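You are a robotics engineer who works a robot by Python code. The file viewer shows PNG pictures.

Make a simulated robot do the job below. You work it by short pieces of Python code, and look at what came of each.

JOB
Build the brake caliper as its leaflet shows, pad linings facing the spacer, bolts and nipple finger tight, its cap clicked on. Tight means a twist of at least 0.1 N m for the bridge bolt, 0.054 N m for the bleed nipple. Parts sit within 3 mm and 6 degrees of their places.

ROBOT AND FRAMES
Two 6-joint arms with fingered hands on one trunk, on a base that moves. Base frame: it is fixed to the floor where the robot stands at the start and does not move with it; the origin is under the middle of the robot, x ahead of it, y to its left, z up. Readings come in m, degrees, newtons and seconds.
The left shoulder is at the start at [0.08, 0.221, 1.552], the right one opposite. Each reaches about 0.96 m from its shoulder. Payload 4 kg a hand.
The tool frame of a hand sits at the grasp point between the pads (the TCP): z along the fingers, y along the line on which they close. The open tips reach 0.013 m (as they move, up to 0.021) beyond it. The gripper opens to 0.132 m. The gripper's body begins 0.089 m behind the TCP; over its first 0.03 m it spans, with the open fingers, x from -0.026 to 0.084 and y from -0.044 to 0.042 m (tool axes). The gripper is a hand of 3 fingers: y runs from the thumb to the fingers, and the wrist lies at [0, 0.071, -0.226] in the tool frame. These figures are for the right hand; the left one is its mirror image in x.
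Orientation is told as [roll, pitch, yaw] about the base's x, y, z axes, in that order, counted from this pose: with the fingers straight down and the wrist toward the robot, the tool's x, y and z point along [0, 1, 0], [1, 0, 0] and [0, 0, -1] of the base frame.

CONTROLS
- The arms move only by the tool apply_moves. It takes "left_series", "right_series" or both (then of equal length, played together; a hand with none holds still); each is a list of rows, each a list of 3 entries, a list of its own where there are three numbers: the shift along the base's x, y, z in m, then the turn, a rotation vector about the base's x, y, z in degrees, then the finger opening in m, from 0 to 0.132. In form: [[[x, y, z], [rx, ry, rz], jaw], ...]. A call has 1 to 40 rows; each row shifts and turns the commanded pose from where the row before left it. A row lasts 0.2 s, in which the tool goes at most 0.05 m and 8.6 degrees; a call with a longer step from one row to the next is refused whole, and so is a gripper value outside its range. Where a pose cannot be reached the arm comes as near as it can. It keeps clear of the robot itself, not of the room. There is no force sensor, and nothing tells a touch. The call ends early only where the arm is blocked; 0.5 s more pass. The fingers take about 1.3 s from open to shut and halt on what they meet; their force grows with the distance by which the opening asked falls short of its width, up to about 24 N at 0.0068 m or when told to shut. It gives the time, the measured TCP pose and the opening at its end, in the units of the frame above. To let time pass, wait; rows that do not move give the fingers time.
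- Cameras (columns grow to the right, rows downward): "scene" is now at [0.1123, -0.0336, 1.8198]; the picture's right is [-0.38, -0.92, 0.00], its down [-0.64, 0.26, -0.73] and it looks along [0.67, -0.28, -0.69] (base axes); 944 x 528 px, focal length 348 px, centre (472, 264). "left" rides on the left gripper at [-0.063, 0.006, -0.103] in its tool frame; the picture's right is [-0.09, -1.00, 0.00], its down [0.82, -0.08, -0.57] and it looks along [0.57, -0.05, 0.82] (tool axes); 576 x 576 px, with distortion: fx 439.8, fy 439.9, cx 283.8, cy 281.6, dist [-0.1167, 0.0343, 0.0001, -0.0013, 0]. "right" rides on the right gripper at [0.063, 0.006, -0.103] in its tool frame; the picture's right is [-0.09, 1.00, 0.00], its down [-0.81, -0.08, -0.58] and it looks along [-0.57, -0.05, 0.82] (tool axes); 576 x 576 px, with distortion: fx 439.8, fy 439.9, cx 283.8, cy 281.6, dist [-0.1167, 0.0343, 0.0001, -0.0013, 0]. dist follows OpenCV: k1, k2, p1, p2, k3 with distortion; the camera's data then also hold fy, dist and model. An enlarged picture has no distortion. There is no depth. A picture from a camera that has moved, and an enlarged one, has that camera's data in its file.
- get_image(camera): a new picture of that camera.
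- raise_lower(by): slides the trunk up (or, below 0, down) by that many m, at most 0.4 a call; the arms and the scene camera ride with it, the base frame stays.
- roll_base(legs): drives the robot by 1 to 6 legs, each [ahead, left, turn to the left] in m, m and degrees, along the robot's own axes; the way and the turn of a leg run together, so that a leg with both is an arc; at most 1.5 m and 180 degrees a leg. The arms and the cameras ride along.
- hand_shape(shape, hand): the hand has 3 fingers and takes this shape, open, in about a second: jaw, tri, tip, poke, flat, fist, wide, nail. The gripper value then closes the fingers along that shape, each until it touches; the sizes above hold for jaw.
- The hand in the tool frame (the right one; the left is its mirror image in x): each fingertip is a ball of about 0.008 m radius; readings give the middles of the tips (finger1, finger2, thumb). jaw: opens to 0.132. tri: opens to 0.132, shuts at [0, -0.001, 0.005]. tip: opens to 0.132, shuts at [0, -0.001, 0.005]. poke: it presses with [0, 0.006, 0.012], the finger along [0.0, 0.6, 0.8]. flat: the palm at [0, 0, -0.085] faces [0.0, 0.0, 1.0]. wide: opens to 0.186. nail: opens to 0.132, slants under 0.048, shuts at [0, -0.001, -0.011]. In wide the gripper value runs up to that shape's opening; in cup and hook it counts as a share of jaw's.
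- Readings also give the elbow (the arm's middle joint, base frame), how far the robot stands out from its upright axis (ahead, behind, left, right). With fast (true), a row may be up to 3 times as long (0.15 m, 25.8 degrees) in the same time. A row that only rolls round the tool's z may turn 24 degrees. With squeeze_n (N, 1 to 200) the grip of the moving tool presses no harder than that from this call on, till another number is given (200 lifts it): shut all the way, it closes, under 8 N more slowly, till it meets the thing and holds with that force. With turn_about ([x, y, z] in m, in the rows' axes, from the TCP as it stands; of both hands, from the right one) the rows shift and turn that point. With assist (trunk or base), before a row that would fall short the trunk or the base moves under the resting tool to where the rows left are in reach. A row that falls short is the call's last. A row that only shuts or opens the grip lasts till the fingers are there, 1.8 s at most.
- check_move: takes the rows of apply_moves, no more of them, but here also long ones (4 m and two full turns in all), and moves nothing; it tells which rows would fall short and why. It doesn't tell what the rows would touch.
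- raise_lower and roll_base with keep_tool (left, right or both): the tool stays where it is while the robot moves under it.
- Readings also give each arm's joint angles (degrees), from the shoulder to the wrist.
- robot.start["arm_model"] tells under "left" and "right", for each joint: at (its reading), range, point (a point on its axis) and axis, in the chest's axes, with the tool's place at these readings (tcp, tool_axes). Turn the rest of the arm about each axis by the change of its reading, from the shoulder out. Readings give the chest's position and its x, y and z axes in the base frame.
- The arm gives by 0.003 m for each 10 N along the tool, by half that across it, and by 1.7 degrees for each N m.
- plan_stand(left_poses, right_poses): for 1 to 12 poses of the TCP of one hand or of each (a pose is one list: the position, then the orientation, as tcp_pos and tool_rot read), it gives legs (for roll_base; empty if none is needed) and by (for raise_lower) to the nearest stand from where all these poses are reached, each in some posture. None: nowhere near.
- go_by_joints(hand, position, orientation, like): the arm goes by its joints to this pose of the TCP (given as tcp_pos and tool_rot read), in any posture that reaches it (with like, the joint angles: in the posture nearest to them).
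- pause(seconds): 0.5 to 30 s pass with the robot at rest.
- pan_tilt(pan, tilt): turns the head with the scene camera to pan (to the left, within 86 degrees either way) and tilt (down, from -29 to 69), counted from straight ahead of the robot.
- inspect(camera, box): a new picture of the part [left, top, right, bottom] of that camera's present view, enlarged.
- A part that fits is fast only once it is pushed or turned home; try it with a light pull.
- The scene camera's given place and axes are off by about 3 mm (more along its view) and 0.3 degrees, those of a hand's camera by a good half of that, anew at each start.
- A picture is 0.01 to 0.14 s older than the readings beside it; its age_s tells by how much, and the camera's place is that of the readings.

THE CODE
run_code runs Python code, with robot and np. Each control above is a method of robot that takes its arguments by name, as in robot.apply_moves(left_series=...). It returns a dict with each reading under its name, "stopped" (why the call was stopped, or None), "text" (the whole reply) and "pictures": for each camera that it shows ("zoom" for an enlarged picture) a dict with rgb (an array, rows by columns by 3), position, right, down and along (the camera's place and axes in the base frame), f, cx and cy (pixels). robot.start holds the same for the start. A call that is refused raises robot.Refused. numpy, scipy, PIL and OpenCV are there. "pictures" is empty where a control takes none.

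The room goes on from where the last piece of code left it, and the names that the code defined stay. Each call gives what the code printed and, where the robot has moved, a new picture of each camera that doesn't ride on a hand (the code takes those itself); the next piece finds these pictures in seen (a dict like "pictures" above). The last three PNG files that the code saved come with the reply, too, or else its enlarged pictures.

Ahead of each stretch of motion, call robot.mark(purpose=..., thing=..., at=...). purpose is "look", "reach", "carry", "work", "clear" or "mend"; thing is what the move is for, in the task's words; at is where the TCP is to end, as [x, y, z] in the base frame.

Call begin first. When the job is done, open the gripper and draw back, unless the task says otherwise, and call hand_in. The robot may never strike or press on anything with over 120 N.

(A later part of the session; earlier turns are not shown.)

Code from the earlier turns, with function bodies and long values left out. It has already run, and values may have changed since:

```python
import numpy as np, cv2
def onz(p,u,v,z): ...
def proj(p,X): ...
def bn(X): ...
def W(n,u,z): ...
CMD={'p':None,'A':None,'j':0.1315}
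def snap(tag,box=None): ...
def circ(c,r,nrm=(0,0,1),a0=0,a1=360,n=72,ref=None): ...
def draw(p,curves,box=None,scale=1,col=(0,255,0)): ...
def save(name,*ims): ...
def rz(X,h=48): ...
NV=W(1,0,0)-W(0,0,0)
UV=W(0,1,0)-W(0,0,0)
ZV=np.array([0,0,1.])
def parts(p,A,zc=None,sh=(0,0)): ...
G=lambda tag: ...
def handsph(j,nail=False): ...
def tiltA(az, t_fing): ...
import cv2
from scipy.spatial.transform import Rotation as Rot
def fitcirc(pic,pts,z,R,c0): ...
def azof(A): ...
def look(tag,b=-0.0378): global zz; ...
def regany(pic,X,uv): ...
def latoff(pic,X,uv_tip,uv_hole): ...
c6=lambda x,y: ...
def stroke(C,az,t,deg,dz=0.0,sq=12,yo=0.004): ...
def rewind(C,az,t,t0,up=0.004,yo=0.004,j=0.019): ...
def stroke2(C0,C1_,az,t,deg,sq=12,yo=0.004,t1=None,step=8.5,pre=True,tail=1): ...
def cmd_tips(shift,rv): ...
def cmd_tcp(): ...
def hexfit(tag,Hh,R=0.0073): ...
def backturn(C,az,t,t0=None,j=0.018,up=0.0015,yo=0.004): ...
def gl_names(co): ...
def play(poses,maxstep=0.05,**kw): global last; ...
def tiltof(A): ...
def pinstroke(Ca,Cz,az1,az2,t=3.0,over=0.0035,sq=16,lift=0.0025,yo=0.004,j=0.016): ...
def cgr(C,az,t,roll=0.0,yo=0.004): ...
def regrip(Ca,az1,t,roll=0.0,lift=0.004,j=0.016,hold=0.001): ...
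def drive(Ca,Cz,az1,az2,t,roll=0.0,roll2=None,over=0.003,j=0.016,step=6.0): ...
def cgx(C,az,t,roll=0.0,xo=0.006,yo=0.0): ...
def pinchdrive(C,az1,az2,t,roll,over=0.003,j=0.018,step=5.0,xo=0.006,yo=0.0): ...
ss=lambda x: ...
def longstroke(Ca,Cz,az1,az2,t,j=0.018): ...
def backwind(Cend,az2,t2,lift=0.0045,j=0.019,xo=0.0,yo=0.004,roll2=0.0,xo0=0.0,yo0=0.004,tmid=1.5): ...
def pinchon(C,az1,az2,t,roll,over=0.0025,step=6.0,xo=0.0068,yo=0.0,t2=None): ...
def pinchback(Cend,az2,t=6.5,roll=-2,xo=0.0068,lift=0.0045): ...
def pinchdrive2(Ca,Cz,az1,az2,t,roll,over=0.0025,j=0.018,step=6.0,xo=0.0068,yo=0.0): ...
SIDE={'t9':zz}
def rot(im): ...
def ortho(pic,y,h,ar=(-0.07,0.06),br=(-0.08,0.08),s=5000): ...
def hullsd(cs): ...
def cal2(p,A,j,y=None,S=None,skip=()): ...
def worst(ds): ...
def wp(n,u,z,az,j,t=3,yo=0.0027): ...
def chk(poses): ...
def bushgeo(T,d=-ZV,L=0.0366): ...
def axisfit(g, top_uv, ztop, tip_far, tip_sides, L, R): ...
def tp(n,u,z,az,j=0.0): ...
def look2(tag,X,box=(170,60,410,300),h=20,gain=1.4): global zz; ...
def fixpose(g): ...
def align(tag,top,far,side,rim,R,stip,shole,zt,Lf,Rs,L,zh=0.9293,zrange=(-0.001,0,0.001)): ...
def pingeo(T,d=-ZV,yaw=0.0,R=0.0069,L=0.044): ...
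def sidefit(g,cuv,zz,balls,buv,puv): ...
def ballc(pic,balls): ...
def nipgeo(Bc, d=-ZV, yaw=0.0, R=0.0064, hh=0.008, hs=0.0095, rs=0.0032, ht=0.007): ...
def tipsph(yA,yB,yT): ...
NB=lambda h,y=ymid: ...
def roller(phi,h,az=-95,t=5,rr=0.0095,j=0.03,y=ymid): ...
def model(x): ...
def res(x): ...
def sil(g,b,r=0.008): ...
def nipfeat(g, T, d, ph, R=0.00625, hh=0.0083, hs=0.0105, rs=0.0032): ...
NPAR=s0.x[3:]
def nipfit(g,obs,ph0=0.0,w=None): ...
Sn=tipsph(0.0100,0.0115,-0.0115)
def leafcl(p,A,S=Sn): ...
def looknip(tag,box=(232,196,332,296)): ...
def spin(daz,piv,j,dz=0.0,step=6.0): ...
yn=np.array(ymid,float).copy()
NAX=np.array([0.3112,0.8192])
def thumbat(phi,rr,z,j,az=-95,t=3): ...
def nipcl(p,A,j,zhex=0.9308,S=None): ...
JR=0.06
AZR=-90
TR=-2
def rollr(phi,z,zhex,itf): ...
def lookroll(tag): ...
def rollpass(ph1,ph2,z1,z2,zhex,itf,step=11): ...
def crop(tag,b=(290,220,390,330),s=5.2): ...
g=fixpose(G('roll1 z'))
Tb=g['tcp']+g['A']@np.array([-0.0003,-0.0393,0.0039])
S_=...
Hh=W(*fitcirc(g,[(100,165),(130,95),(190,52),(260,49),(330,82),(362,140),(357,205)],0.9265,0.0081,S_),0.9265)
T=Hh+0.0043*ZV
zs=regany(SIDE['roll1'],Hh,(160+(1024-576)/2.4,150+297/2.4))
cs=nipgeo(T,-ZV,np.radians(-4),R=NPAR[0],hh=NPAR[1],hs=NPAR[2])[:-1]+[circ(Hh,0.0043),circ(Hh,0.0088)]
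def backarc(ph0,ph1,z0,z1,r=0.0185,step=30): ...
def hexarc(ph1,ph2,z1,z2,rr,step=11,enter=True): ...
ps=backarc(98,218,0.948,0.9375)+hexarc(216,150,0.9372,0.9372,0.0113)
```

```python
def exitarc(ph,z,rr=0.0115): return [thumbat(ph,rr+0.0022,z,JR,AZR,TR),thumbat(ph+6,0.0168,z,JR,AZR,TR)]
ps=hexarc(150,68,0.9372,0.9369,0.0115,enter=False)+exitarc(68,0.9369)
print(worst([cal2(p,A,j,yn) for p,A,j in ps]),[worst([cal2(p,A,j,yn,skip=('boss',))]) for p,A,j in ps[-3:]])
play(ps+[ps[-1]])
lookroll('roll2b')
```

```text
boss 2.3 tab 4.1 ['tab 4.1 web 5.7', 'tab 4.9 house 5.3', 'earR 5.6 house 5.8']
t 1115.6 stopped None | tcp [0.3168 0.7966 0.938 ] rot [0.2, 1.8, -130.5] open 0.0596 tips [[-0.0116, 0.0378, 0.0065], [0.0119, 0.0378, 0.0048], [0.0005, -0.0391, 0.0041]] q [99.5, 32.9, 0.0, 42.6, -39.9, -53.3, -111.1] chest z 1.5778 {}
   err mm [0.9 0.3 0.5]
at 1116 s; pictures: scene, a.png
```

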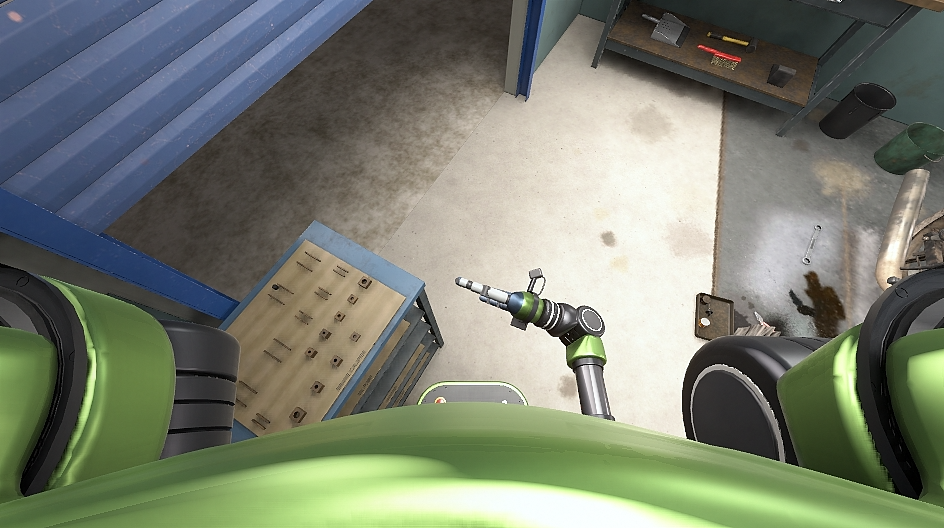

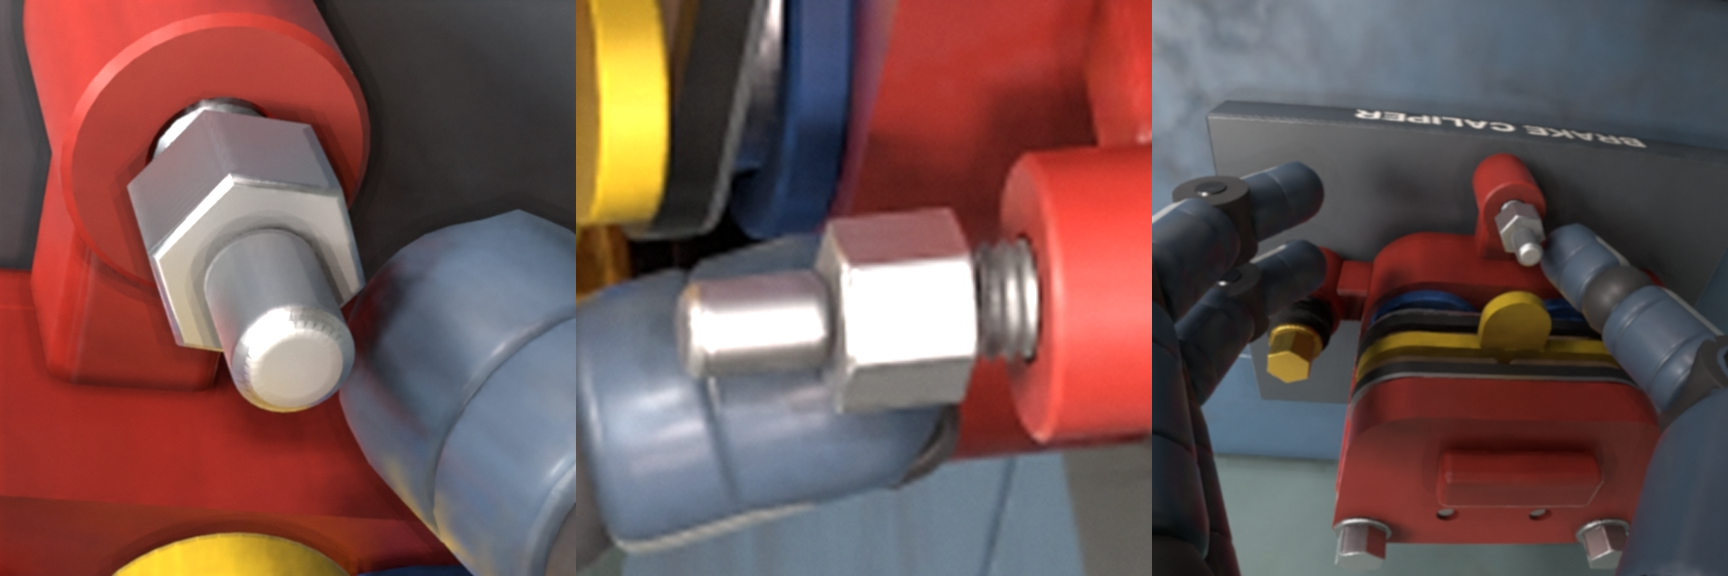

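```python
from scipy import ndimage as ndi
def edgex(tag,y0,y1,x0,x1,ch,sign):
    im=SIDE[tag]['rgb'].astype(float); v={'g':im[...,1],'r':im[...,0],'rg':im[...,0]-im[...,1]}[ch]
    pr=v[y0:y1,x0:x1].mean(0); d=np.clip(sign*np.gradient(pr),0,None); k=d.argmax(); s=slice(max(k-2,0),k+3)
    return x0+float((np.arange(len(d))[s]*d[s]).sum()/d[s].sum())
for t in ('roll0','roll1','roll2a','roll2b'):
    print(t,'hex bottom %.2f'%edgex(t,270,286,315,332,'g',-1),'hex top %.2f'%edgex(t,272,288,262,280,'g',1),'boss base %.2f'%edgex(t,255,285,475,500,'rg',-1),'boss far rim %.2f'%edgex(t,232,242,330,345,'r',1),'hole near %.2f'%edgex(t,268,280,345,360,'rg',1))
def crop2(tag): return cv2.resize(np.clip(SIDE[tag]['rgb'][215:335,190:370]*1.3,0,255).astype(np.uint8),None,fx=5,fy=5,interpolation=cv2.INTER_CUBIC)
save('a.png',np.vstack([crop2('roll1')[:330],crop2('roll2b')[330:]]),np.vstack([crop2('roll2b')[:330],crop2('roll1')[330:]]))
```

```text
code702:5: RuntimeWarning: invalid value encountered in scalar divide
  return x0+float((np.arange(len(d))[s]*d[s]).sum()/d[s].sum())
roll0 hex bottom 323.42 hex top nan boss base 493.97 boss far rim 337.09 hole near 353.83
roll1 hex bottom 324.12 hex top 269.84 boss base 492.93 boss far rim 336.44 hole near 352.32
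roll2a hex bottom 325.17 hex top 271.95 boss base 493.91 boss far rim 337.01 hole near 353.85
roll2b hex bottom 325.68 hex top 271.53 boss base 492.89 boss far rim 336.80 hole near 352.94
at 1116 s; pictures: a.png
```

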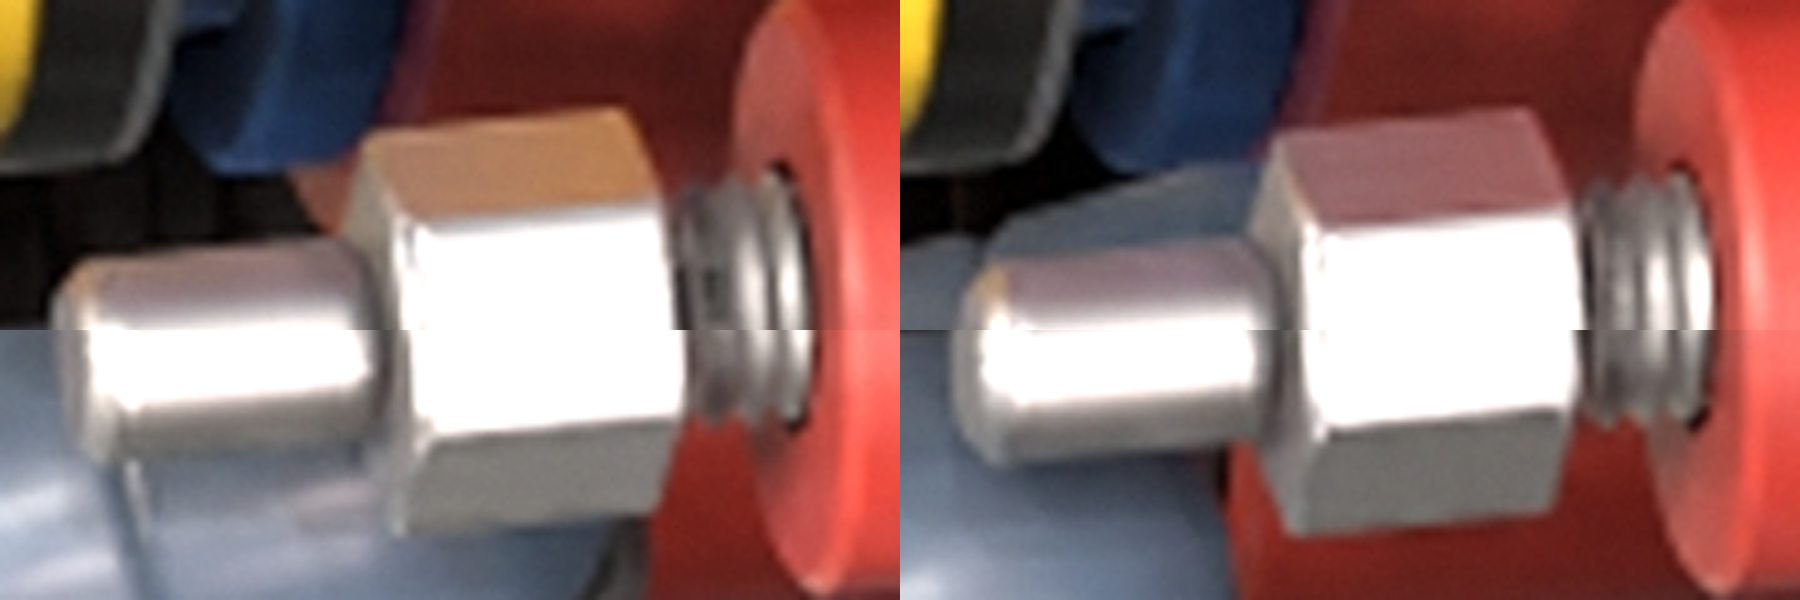

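```python
def sidecrop(tag):
    z_=rz(NB(0.002),16); SIDE[tag]=z_
    return cv2.resize(np.clip(z_['rgb'][195:355,225:385]*1.25,0,255).astype(np.uint8),None,fx=2.2,fy=2.2,interpolation=cv2.INTER_CUBIC)
def handcrop(tag):
    snap(tag); g=G(tag); c=proj(g,W(NAX[0]-0.003,NAX[1],0.939)).astype(int); g=snap(tag+' z',(int(c[0])-52,int(c[1])-52,int(c[0])+52,int(c[1])+52))
    return cv2.resize(np.clip(g['rgb']*1.25,0,255).astype(np.uint8),(352,352),interpolation=cv2.INTER_AREA)
ims=[]
ps=backarc(74,218,0.9369,0.9369)+hexarc(216,185,0.9369,0.9369,0.0112)
play(ps); ims.append(np.vstack([sidecrop('r3a'),handcrop('r3a')]))
for k,(a,b) in enumerate([(185,155),(155,125),(125,95),(95,68)]):
    play(hexarc(a,b,0.9369,0.9369,0.0112,enter=False)); ims.append(np.vstack([sidecrop('r3%d'%k),handcrop('r3%d'%k)]))
save('a.png',*ims)
```

```text
t 1117.9 stopped None | tcp [0.2992 0.7778 0.9374] rot [0.0, 1.8, -130.1] open 0.0579 tips [[-0.0116, 0.0378, 0.0065], [0.0119, 0.0378, 0.0048], [-0.0001, -0.038, 0.0042]] q [99.0, 27.2, 0.0, 52.0, -38.5, -56.8, -113.3] chest z 1.5782 {}
   err mm [-0.8 -1.4 -0.1]
t 1119.1 stopped None | tcp [0.3007 0.7846 0.9365] rot [0.0, 1.7, -130.2] open 0.0617 tips [[-0.0116, 0.0378, 0.0065], [0.0119, 0.0378, 0.0048], [0.0003, -0.0409, 0.0036]] q [99.5, 28.2, 0.0, 50.4, -38.6, -56.0, -113.4] chest z 1.5786 {}
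   err mm [-0.3 -0.3 -1. ]
t 1120.2 stopped None | tcp [0.303  0.7899 0.9364] rot [0.1, 1.8, -130.2] open 0.0597 tips [[-0.0116, 0.0378, 0.0065], [0.0119, 0.0378, 0.0048], [-0.0006, -0.0391, 0.0038]] q [99.7, 29.6, 0.0, 48.1, -39.0, -55.1, -112.7] chest z 1.5786 {}
   err mm [-1.8  0.6 -1.1]
t 1121.1 stopped None | tcp [0.3111 0.7914 0.9379] rot [0.1, 1.9, -130.3] open 0.0601 tips [[-0.0116, 0.0378, 0.0065], [0.0119, 0.0378, 0.0048], [0.0, -0.0408, 0.004]] q [99.5, 30.9, 0.0, 46.2, -39.3, -54.5, -112.2] chest z 1.5787 {}
   err mm [0.9 0.1 0.4]
t 1122.0 stopped None | tcp [0.3174 0.7903 0.9388] rot [0.2, 1.8, -130.5] open 0.0602 tips [[-0.0116, 0.0378, 0.0065], [0.0119, 0.0378, 0.0048], [0.0, -0.0388, 0.004]] q [99.0, 31.9, 0.0, 44.5, -39.7, -54.2, -111.3] chest z 1.5787 {}
   err mm [ 2.  -0.2  1.3]
at 1122 s; pictures: scene, a.png
```

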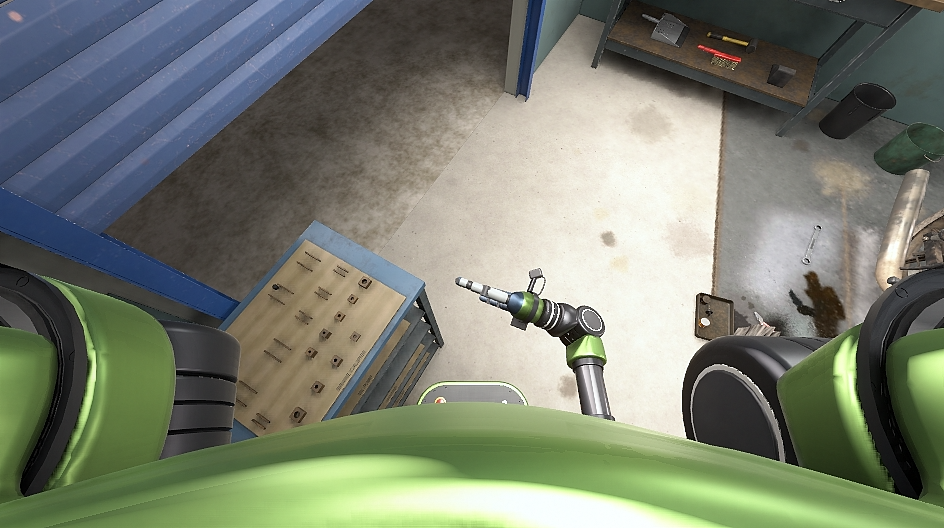

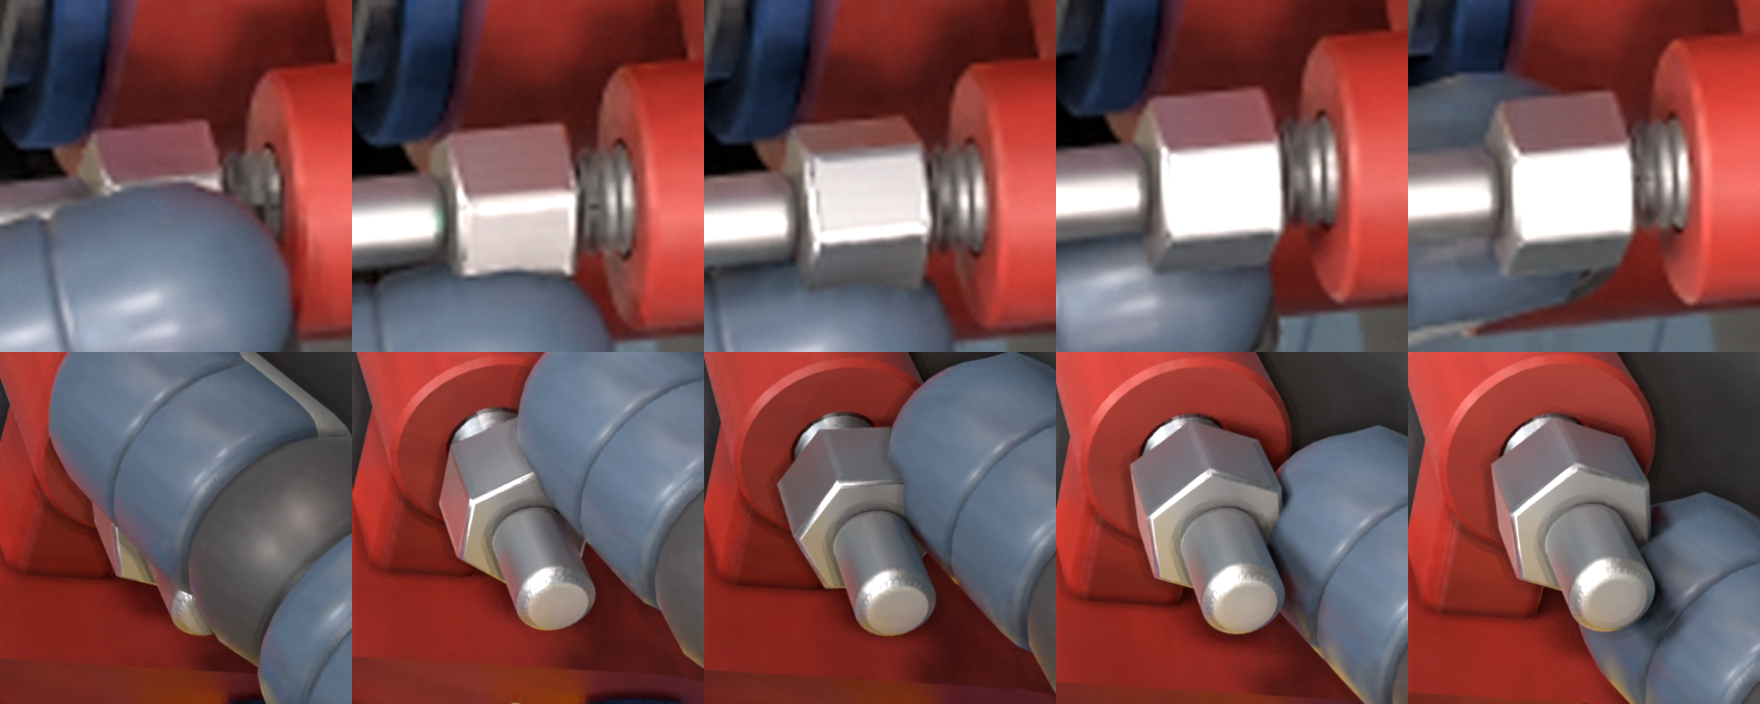

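```python
def depth(tag): return (edgex(tag,255,285,475,500,'rg',-1)-edgex(tag,262,280,315,345,'g',-1))/6.3
print([(t,round(depth(t),2)) for t in ('roll0','roll1','roll2a','roll2b','r30','r31')])
NAX=np.array([0.3107,0.8191])
ps=exitarc(68,0.9369)+backarc(74,220,0.9369,0.9369)+[thumbat(220,0.0140,0.9369,JR,AZR,TR),thumbat(217,0.0110,0.9369,JR,AZR,TR)]+hexarc(217,68,0.9369,0.9366,0.0092,enter=False)+[thumbat(68,0.0125,0.9366,JR,AZR,TR),thumbat(74,0.0168,0.9366,JR,AZR,TR)]
print(len(ps),worst([cal2(p,A,j,yn) for p,A,j in ps]))
play(ps+[ps[-1]])
lookroll('roll4'); print(round(depth('roll4'),2))
```

```text
[('roll0', 27.12), ('roll1', 26.87), ('roll2a', 26.75), ('roll2b', 26.59), ('r30', 26.47), ('r31', 27.54)]
25 boss 1.6 tab 3.8
t 1127.7 stopped None | tcp [0.3157 0.7963 0.9381] rot [0.2, 1.8, -130.5] open 0.0577 tips [[-0.0116, 0.0378, 0.0065], [0.0119, 0.0378, 0.0048], [-0.0008, -0.0361, 0.0042]] q [99.4, 32.8, 0.0, 42.8, -39.9, -53.4, -111.1] chest z 1.5777 {}
   err mm [0.4 0.1 0.9]
26.02
at 1128 s; pictures: scene, a.png
```

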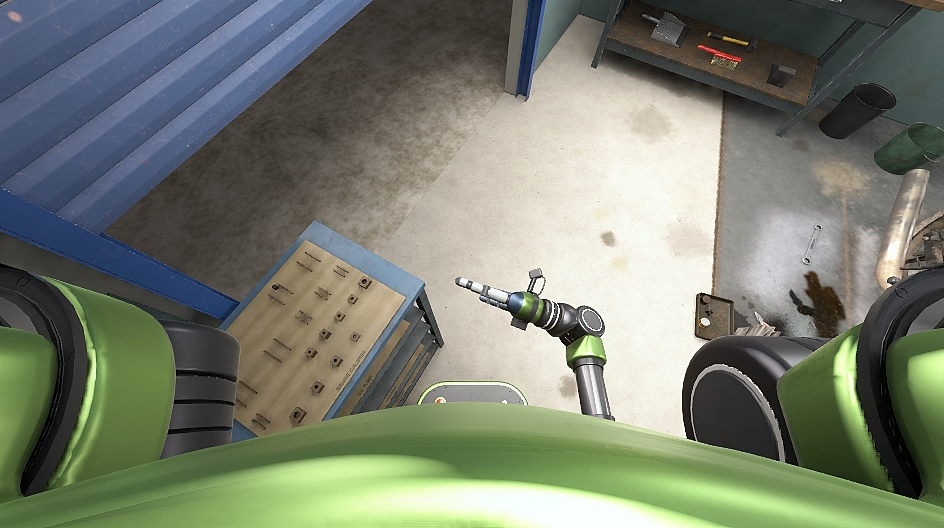

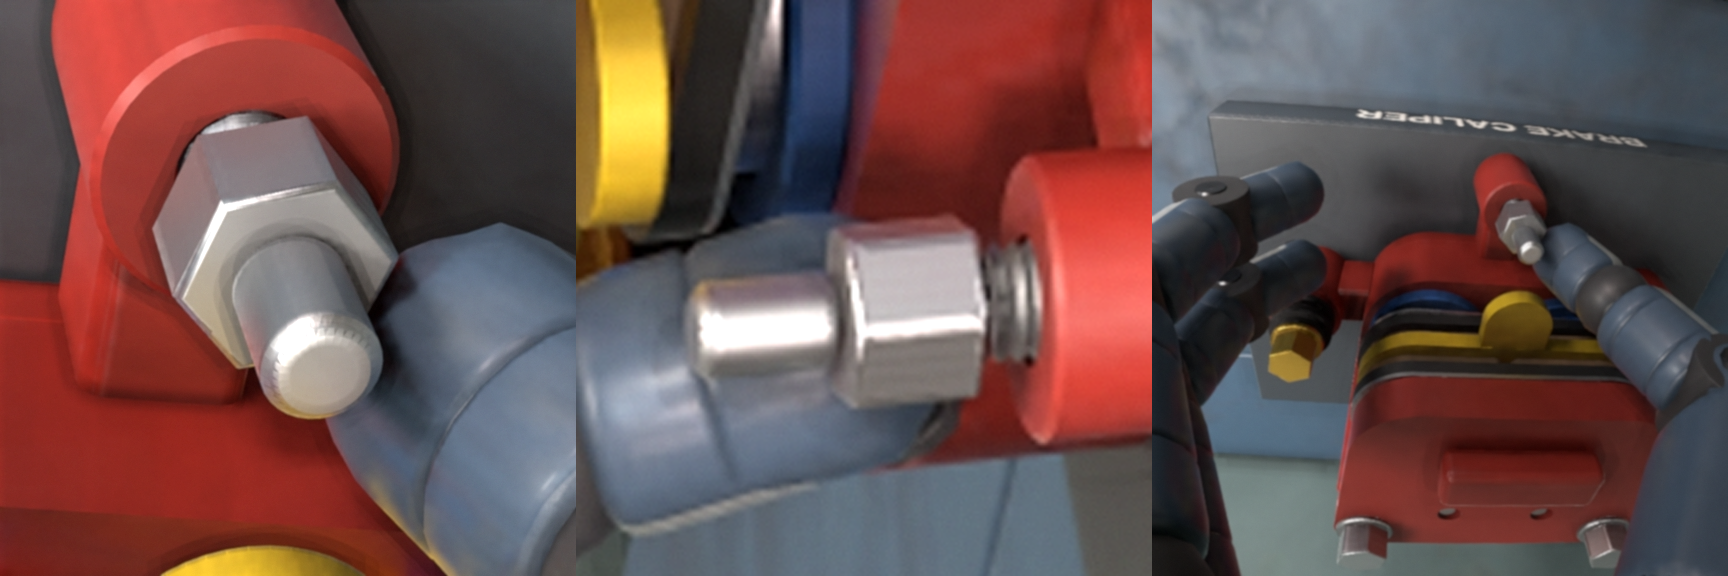

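```python
def thumbxy(x,y,z,j=None): return thumbat(np.degrees(np.arctan2(y,x)),np.hypot(x,y),z,JR if j is None else j,AZR,TR)
def ellpass(z,a=0.0095,b=0.0062,f1=228,f2=56,step=13.5,dz=-0.0004):
    m=int(np.ceil((f1-f2)/step)); ps=[thumbat(222,0.0135,z,JR,AZR,TR)]
    for k in range(m+1):
        f=np.radians(f1+(f2-f1)*k/m); ps.append(thumbxy(a*np.cos(f),(b if f<np.pi else b+0.002)*np.sin(f),z+dz*k/m))
    x=a*np.cos(f)
    return ps+[thumbxy(x,0.0115,z+dz),thumbxy(x-0.0012,0.0175,z+dz)]
z=0.9364
ps=backarc(74,222,z,z,r=0.019)+ellpass(z)
print(len(ps),worst([cal2(p,A,j,yn,skip=('boss',)) for p,A,j in ps]))
play(ps+[ps[-1]])
lookroll('roll5'); print(round(depth('roll5'),2))
```

```text
22 tab 0.4 web 3.6
t 1132.9 stopped None | tcp [0.316  0.7975 0.9377] rot [0.1, 1.8, -130.4] open 0.0574 tips [[-0.0116, 0.0378, 0.0065], [0.0119, 0.0378, 0.0048], [0.0003, -0.0369, 0.0036]] q [99.6, 33.1, 0.0, 42.2, -40.0, -53.1, -111.0] chest z 1.5777 {}
   err mm [ 1.2 -0.   1.1]
25.88
at 1133 s; pictures: scene, a.png
```

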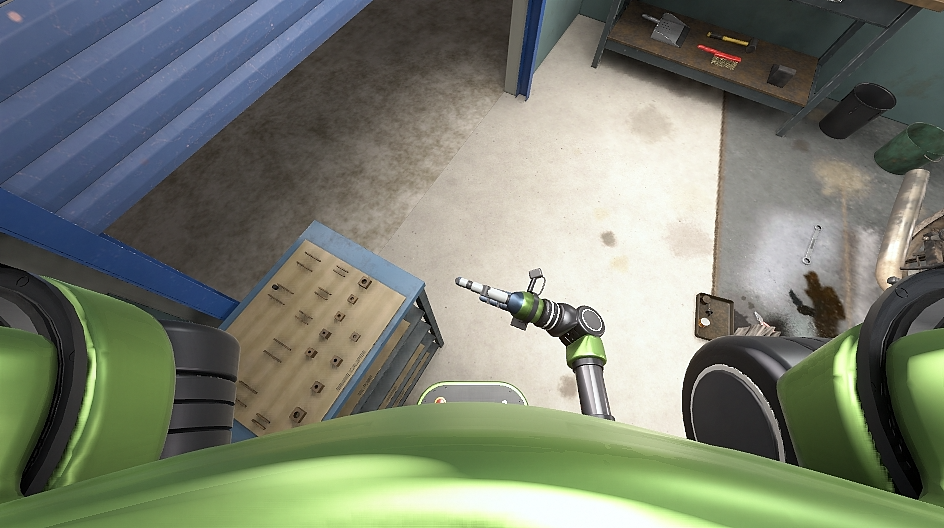

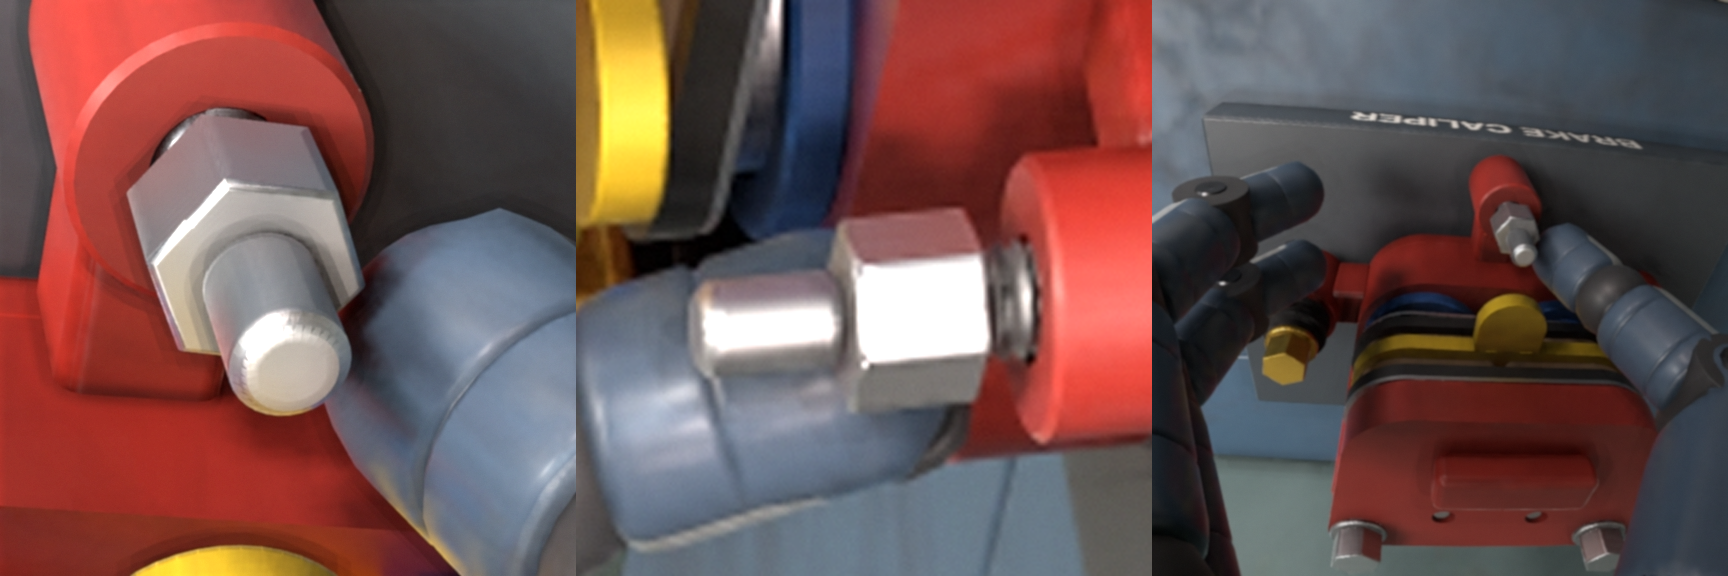

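```python
def pinchpose(az,z,t=2.0,lam=0.0,ax=None):
    # ball midpoint on the nipple's axis; lam leans the hand about the pinch line, away from the caliper
    ax=NAX if ax is None else ax
    A=tiltA(az,t); e=np.cos(np.radians(az+27))*NV+np.sin(np.radians(az+27))*UV
    A2=Rot.from_rotvec(e*np.radians(lam)).as_matrix()@A
    if lam and ((-A2[:,2]+A[:,2])@NV>0)==(lam>0): A2=Rot.from_rotvec(-e*np.radians(lam)).as_matrix()@A
    return W(ax[0],ax[1],z)-A2@np.array([0.0062,-0.0003,0.0025]),A2
So=handsph(0.015)
for z in (0.9355,):
  for az in (-62,-68,-74,-80,-90,-110,-118,-122,-126,-130):
    out=[]
    for t,lam in ((2,0),(2,4),(2,8),(2,14),(-3,4),(-3,10),(6,0),(6,10)):
        p,A=pinchpose(az,z,t,lam); o=parts(p,A)
        c=min(min(cal2(p,A,0,yn,S=S,skip=('boss','web')).values()) for S in (Sn,So))
        out.append('(%d,%d) %4.1f/%2.0f/%3.0f'%(t,lam,c*1000,min(o['fore'],o['wr'],leafcl(p,A)[0])*1000,o['D']*1000) if o else 'x')
    print(az,'  '.join(out))
```

```text
-62 x  (2,4) -3.8/35/714  (2,8) -1.8/22/704  (2,14) -1.9/12/692  (-3,4) -4.2/39/715  (-3,10) -2.4/26/702  x  (6,10) -1.3/14/699
-68 (2,0) -2.0/49/720  (2,4) -0.6/26/709  (2,8) -0.7/15/699  (2,14) -0.8/ 4/686  (-3,4) -1.0/29/708  (-3,10) -1.1/17/695  x  (6,10) -0.2/ 8/695
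-74 (2,0)  0.7/36/715  (2,4)  0.7/20/704  (2,8)  0.6/ 8/694  (2,14)  0.6/-4/681  (-3,4)  0.3/21/702  (-3,10)  0.2/10/689  (6,0)  1.1/43/719  (6,10)  1.1/ 3/691
-80 (2,0)  2.1/29/711  (2,4)  2.1/14/700  (2,8)  2.1/ 3/690  (2,14)  2.0/-11/677  (-3,4)  1.8/13/696  (-3,10)  1.6/ 2/683  (6,0)  2.5/36/716  (6,10)  2.5/-0/688
-90 (2,0)  4.7/19/704  (2,4)  4.7/ 6/694  (2,8)  4.6/-5/684  (2,14)  4.6/-21/672  (-3,4)  4.4/ 2/688  (-3,10)  4.2/-12/675  (6,0)  4.9/27/711  (6,10)  5.0/-5/685
-110 (2,0)  9.0/ 7/695  (2,4)  9.0/-3/687  (2,8)  9.0/-13/680  (2,14)  9.0/-28/671  (-3,4)  8.8/-14/677  (-3,10)  8.7/-27/668  (6,0)  9.2/17/705  (6,10)  9.3/-11/685
-118 (2,0)  4.8/ 4/693  (2,4)  7.1/-6/686  (2,8)  8.3/-15/681  (2,14)  8.6/-30/674  (-3,4)  7.3/-17/676  (-3,10)  9.1/-30/669  (6,0)  5.1/14/704  (6,10)  7.8/-12/687
-122 (2,0)  1.5/ 2/693  (2,4)  3.9/-7/687  (2,8)  6.4/-16/682  (2,14)  7.4/-31/676  (-3,4)  4.2/-18/676  (-3,10)  7.9/-31/670  (6,0)  1.8/13/704  (6,10)  6.5/-12/689
-126 (2,0) -1.7/ 1/693  (2,4)  0.7/-8/687  (2,8)  3.3/-17/683  (2,14)  6.2/-34/679  (-3,4)  1.2/-19/676  (-3,10)  5.6/-32/671  (6,0) -1.5/12/703  (6,10)  3.8/-13/691
-130 (2,0) -5.0/ 0/693  (2,4) -2.5/-8/688  (2,8) -0.0/-17/685  (2,14)  3.9/-37/682  (-3,4) -1.9/-20/677  (-3,10)  2.6/-33/673  (6,0) -4.9/12/704  (6,10)  0.7/-13/693
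at 1133 s; pictures: none, as the robot has not moved
```

```python
NAX=np.array([0.3109,0.8191]); TP=6.0; JO=0.015; JC=0.003
def arc(az1,az2,z,j,step,z2=None):
    z2=z if z2 is None else z2
    m=int(np.ceil(abs(az1-az2)/step))+1; w=np.ones(m); w[0]=w[-1]=0.5
    return [pinchpose(az1+(az2-az1)*u_,z+(z2-z)*u_,TP)+(j,) for u_ in np.cumsum(w)/w.sum()]
z=0.936
p1,A1=pinchpose(-92,z,TP); p0,A0=CMD['p'].copy(),CMD['A']
def mix(a,b,t): return a[0]*(1-t)+b[0]*t,Rot.from_rotvec(Rot.from_matrix(b[1]@a[1].T).as_rotvec()*t).as_matrix()@a[1]
ps=[mix((p0,A0),(p1,A1),t)+(j,) for t,j in ((0.25,0.055),(0.55,0.043),(0.82,0.030),(1,0.019),(1,JO))]
print([np.round(nipcl(p,A,j,0.9306)*1000,1).tolist() for p,A,j in ps],worst([cal2(p,A,j,yn,skip=('boss',)) for p,A,j in ps]))
play(ps+[(p1,A1,JC)],squeeze_n=14)
im0=np.vstack([sidecrop('s0a'),handcrop('s0a')])
play(arc(-92,-123,z,JC,7.8))
im1=np.vstack([sidecrop('s0b'),handcrop('s0b')])
save('a.png',im0,im1,cv2.resize(rz(W(0.20,0.70,1.19),70)['rgb'],(704,704)))
```

```text
[[6.1, 9.3], [6.4, 9.6], [6.0, 9.2], [4.3, 7.5], [2.4, 5.6]] house 4.0 web 8.1
t 1136.3 stopped None | tcp [0.3049 0.8209 0.9372] rot [-0.1, -6.2, -132.4] open 0.0085 tips [[-0.0122, 0.0017, 0.0013], [0.0117, 0.0094, 0.0042], [-0.0002, -0.0102, 0.0017]] q [104.4, 40.8, 0.0, 30.3, -30.7, -49.4, -120.3] chest z 1.5784 {}
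   err mm [ 0.2  1.7 -1.3]
t 1138.1 stopped None | tcp [0.3071 0.822  0.9392] rot [-0.1, -6.0, -163.5] open 0.0054 tips [[-0.0119, 0.006, 0.0033], [0.0122, 0.0094, 0.0038], [0.0005, -0.0103, 0.0033]] q [106.6, 37.6, 0.0, 36.1, -9.1, -40.5, -164.3] chest z 1.5781 {}
   err mm [ 1.4 -0.5  0.7]
at 1138 s; pictures: scene, a.png
```

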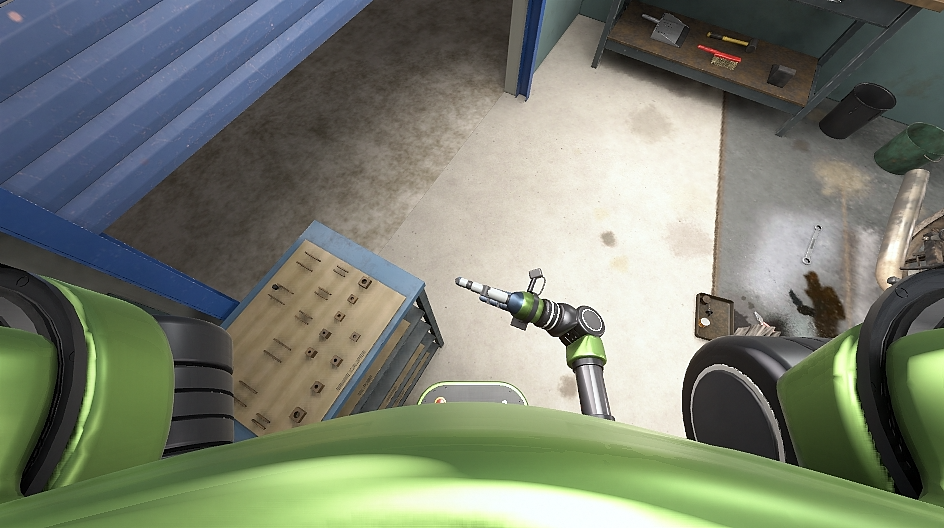

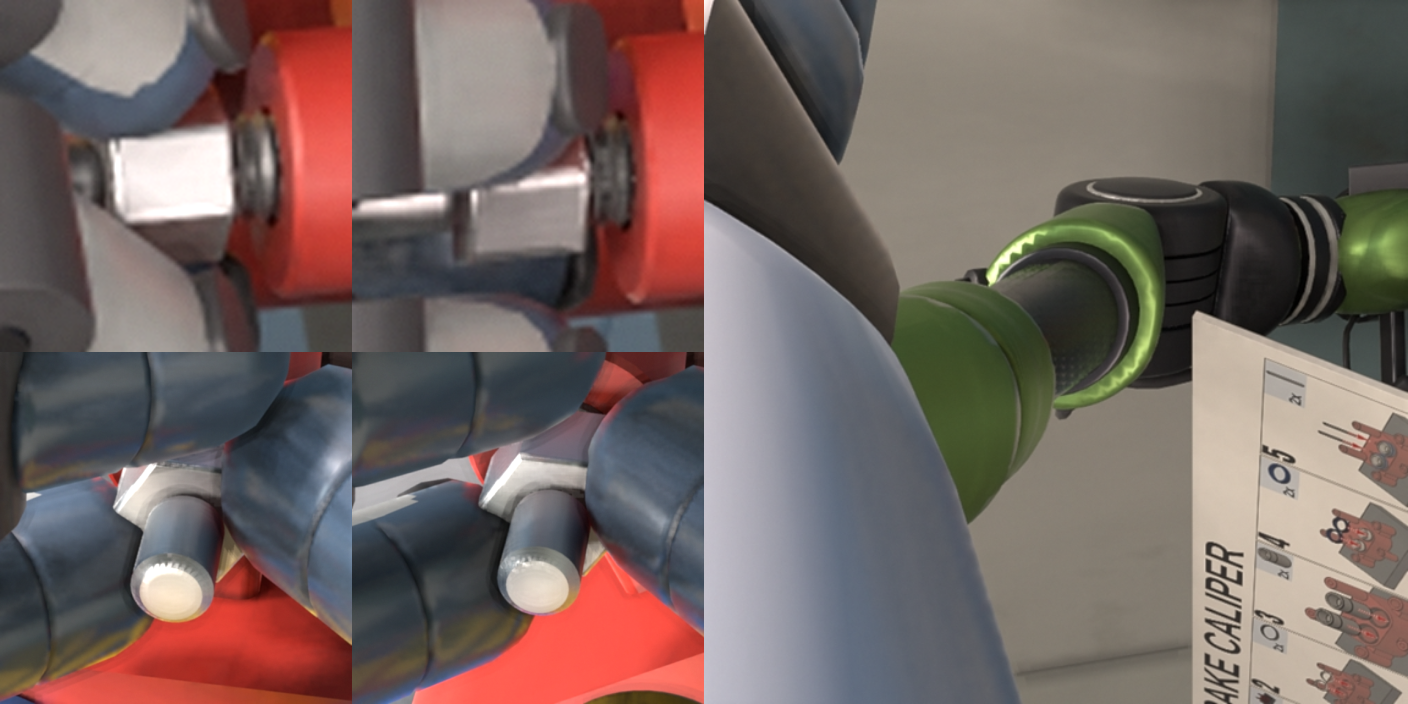

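```python
AZ1,AZ2=-78,-123
def back(z,az2=AZ2,az1=AZ1): 
    return [pinchpose(az2,z,TP)+(JO,)]+arc(az2,az1,z,JO,8.5)+[pinchpose(az1,z,TP)+(JC,)]
def drive(z,az1=AZ1,az2=AZ2): return arc(az1,az2,z,JC,8.0)
play(back(z)); im0=np.vstack([sidecrop('s1a'),handcrop('s1a')])
play(drive(z)); im1=np.vstack([sidecrop('s1b'),handcrop('s1b')])
save('a.png',im0,im1); print([round(depth(t),2) for t in ('s0a','s0b','s1a','s1b')])
```

```text
t 1142.1 stopped None | tcp [0.3058 0.8194 0.9391] rot [0.0, -6.0, -118.5] open 0.0089 tips [[-0.0122, 0.0037, 0.0012], [0.0116, 0.0102, 0.004], [0.0005, -0.0103, 0.0033]] q [103.6, 45.4, 0.0, 21.4, -36.4, -53.3, -102.7] chest z 1.5786 {}
   err mm [1.  1.7 0.6]
t 1144.1 stopped None | tcp [0.3071 0.8236 0.9381] rot [-0.1, -6.0, -163.3] open 0.0071 tips [[-0.0119, 0.002, 0.0007], [0.0116, 0.0102, 0.004], [0.0005, -0.0103, 0.0033]] q [106.6, 37.6, 0.0, 36.1, -9.3, -40.5, -164.0] chest z 1.5786 {}
   err mm [ 1.5  1.2 -0.4]
[26.79, 25.59, 26.72, 26.33]
at 1144 s; pictures: scene, a.png
```

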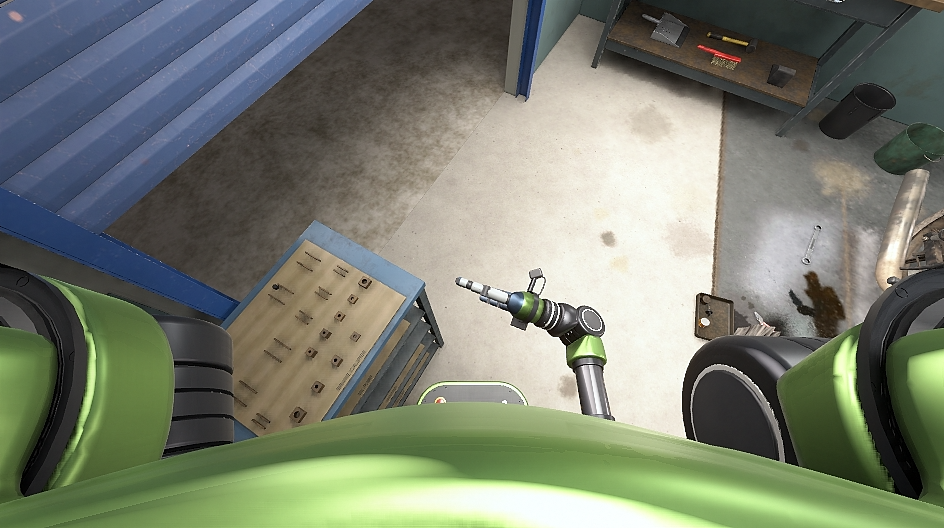

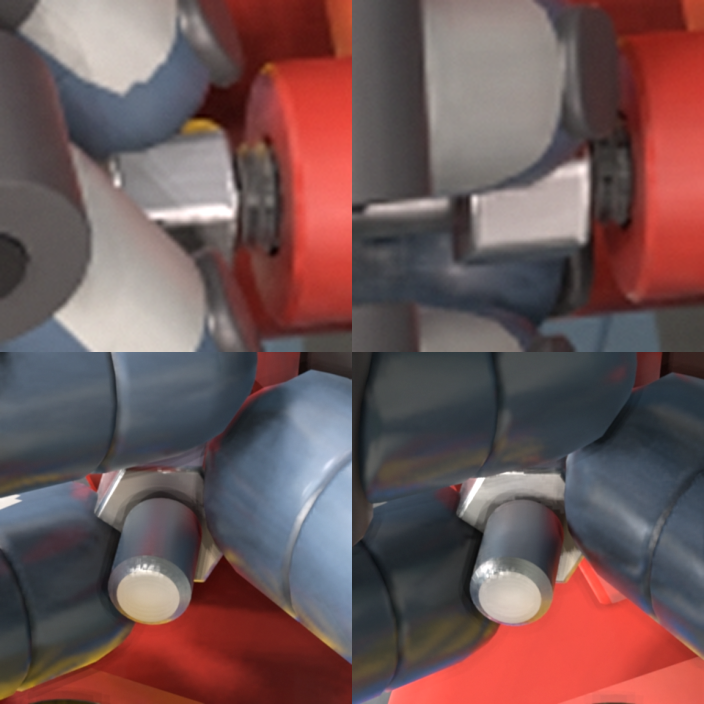

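```python
def cycles(n,z,tag):
    ims=[]
    for k in range(n):
        ok=play(back(z)+drive(z)); ims.append(np.vstack([sidecrop(tag+str(k)),handcrop(tag+str(k))]))
        if not ok: break
    save('a.png',*ims)
cycles(3,0.9358,'c1')
```

```text
t 1149.4 stopped None | tcp [0.3082 0.8223 0.9381] rot [0.2, -6.2, -163.3] open 0.0064 tips [[-0.0119, 0.002, 0.0007], [0.0126, 0.0076, 0.0032], [-0.0002, -0.0086, 0.0025]] q [106.6, 37.8, 0.0, 35.8, -8.8, -40.5, -164.3] chest z 1.5785 {}
   err mm [ 2.6 -0.1 -0.2]
t 1154.4 stopped None | tcp [0.3074 0.8224 0.9391] rot [0.0, -6.1, -163.6] open 0.0038 tips [[-0.0124, 0.0038, 0.0021], [0.0122, 0.009, 0.0047], [-0.0009, -0.0082, 0.0032]] q [106.6, 37.6, 0.0, 36.1, -8.9, -40.4, -164.5] chest z 1.5783 {}
   err mm [ 1.7 -0.1  0.8]
t 1159.7 stopped None | tcp [0.308  0.8223 0.9393] rot [-0.1, -6.0, -163.2] open 0.0063 tips [[-0.0117, 0.0017, 0.0003], [0.0124, 0.0064, 0.0041], [-0.0002, -0.0056, 0.0019]] q [106.5, 37.9, 0.0, 35.6, -9.3, -40.3, -164.0] chest z 1.5782 {}
   err mm [ 2.3 -0.2  1. ]
at 1160 s; pictures: scene, a.png
```

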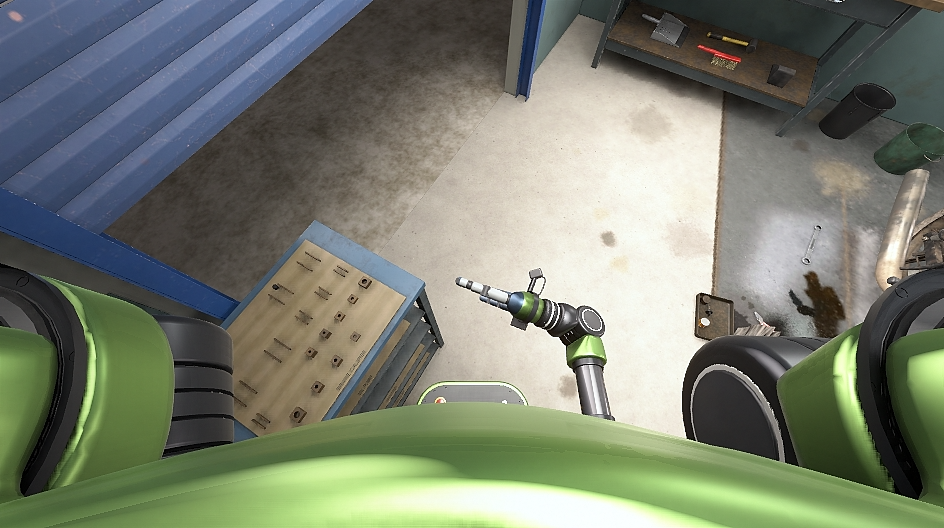

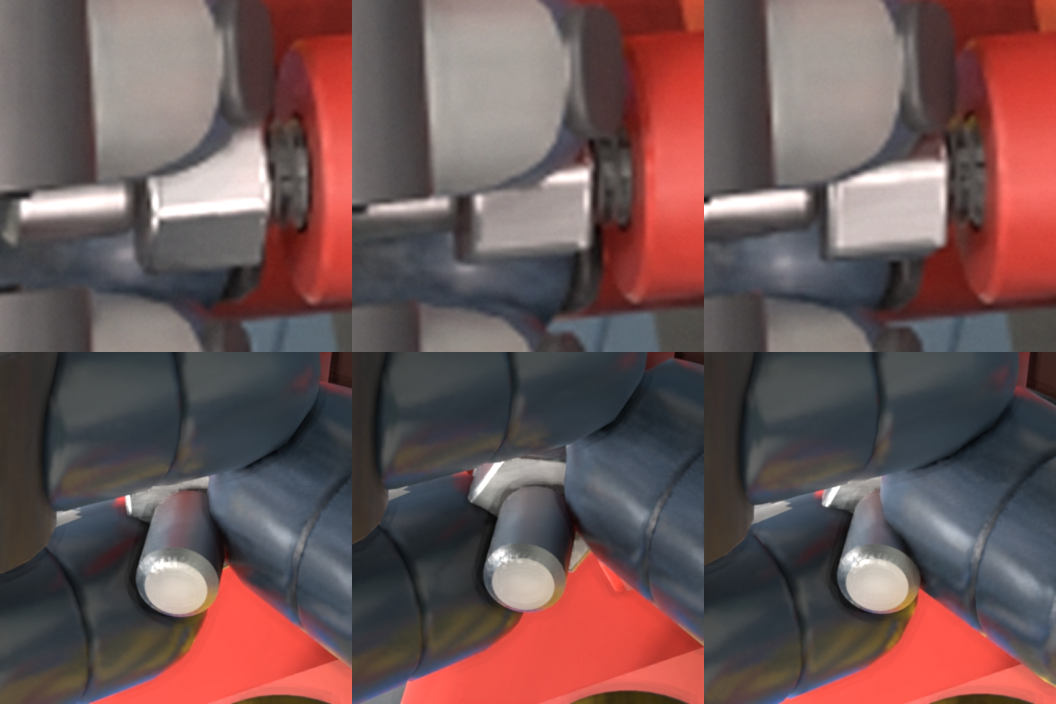

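```python
JC=0.0035; z=0.9335
ps=[(CMD['p'],CMD['A'],JO)]+arc(AZ2,AZ1,0.9358,JO,8.5,z2=z)+[pinchpose(AZ1,z,TP)+(JC,)]
play(ps,squeeze_n=10); im0=np.vstack([sidecrop('s2a'),handcrop('s2a')])
play(drive(z)); im1=np.vstack([sidecrop('s2b'),handcrop('s2b')])
save('a.png',im0,im1)
```

```text
t 1163.4 stopped None | tcp [0.3052 0.8203 0.9354] rot [0.1, -6.2, -118.5] open 0.0092 tips [[-0.0124, 0.0065, 0.0036], [0.0118, 0.01, 0.0044], [-0.0006, -0.0108, 0.0023]] q [103.6, 47.1, 0.0, 17.3, -37.4, -51.4, -100.9] chest z 1.5791 {}
   err mm [ 0.4  2.5 -0.6]
t 1165.4 stopped None | tcp [0.308  0.8223 0.9378] rot [0.2, -6.1, -162.9] open 0.0056 tips [[-0.0121, 0.0043, 0.0027], [0.0115, 0.0079, 0.0042], [-0.0002, -0.0075, 0.0025]] q [106.6, 38.3, 0.0, 34.5, -9.4, -39.6, -163.3] chest z 1.5789 {}
   err mm [ 2.3 -0.1  1.8]
at 1165 s; pictures: scene, a.png
```

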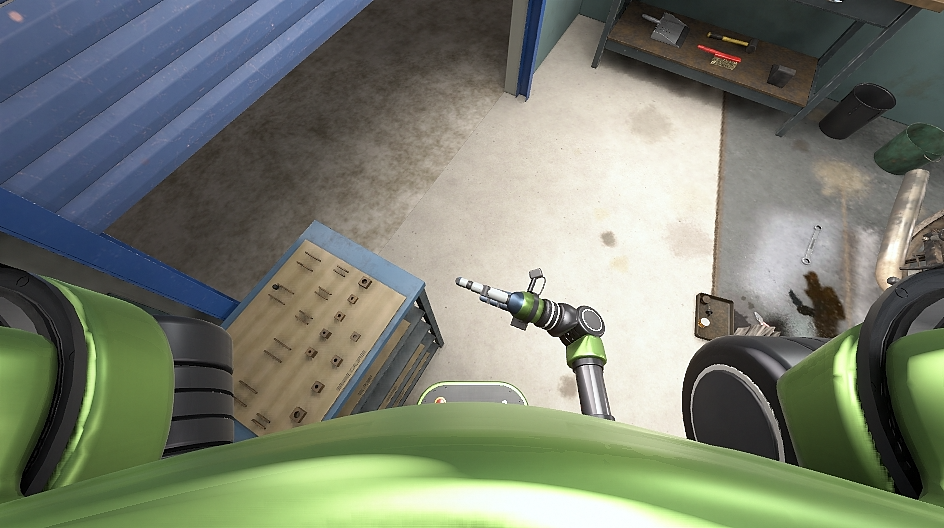

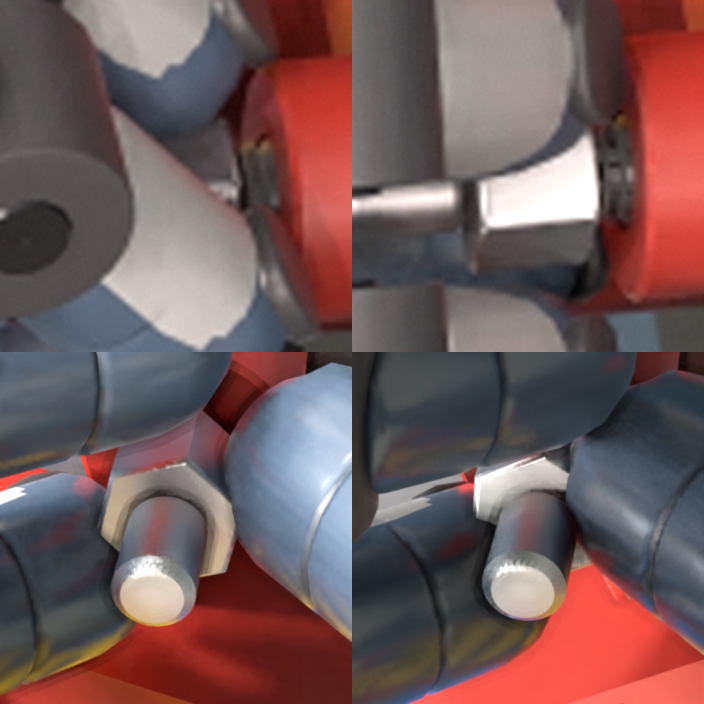

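```python
ims=[]
for tag,uv in (('s2a',(155,244)),('s2b',(171,240)),('c12',(172,232)),('s1b',(158,243)),('s1a',(148,242))):
    g=fixpose(G(tag+' z')); S_=onz(g,uv[0]*576/352,uv[1]*576/352,0.9480); X=S_-0.013*ZV
    print(tag,'world',np.round(bn(S_),4),'tool',np.round(g['A'].T@(X-g['tcp'])*1000,1),np.round(g['tips']*1000,1).tolist())
    if tag in('s2a','s2b'):
        bl=[g['tcp']+g['A']@(t_-[0,0,0.002]) for t_ in g['tips']]
        ims.append(draw(g,[sil(g,b) for b in bl]+[np.array(bl),circ(X,0.0055)]))
save('a.png',*ims,G('s2b')['rgb'])
```

```text
s2a world [0.3083 0.8186 0.948 ] tool [4.5 1.4 0.8] [[-12.4, 6.5, 3.6], [11.8, 10.0, 4.4], [-0.6, -10.8, 2.3]]
s2b world [0.3081 0.8199 0.948 ] tool [4.2 2.3 1.7] [[-12.1, 4.3, 2.7], [11.5, 7.9, 4.2], [-0.2, -7.5, 2.5]]
c12 world [0.3074 0.82   0.948 ] tool [4.8 2.  4. ] [[-11.7, 1.7, 0.3], [12.4, 6.4, 4.1], [-0.2, -5.6, 1.9]]
s1b world [0.308  0.8186 0.948 ] tool [6.3 1.4 4.7] [[-11.9, 2.0, 0.7], [11.6, 10.2, 4.0], [0.5, -10.3, 3.3]]
s1a world [0.3084 0.8181 0.948 ] tool [5.2 1.5 2.9] [[-12.2, 3.7, 1.2], [11.6, 10.2, 4.0], [0.5, -10.3, 3.3]]
at 1165 s; pictures: a.png
```

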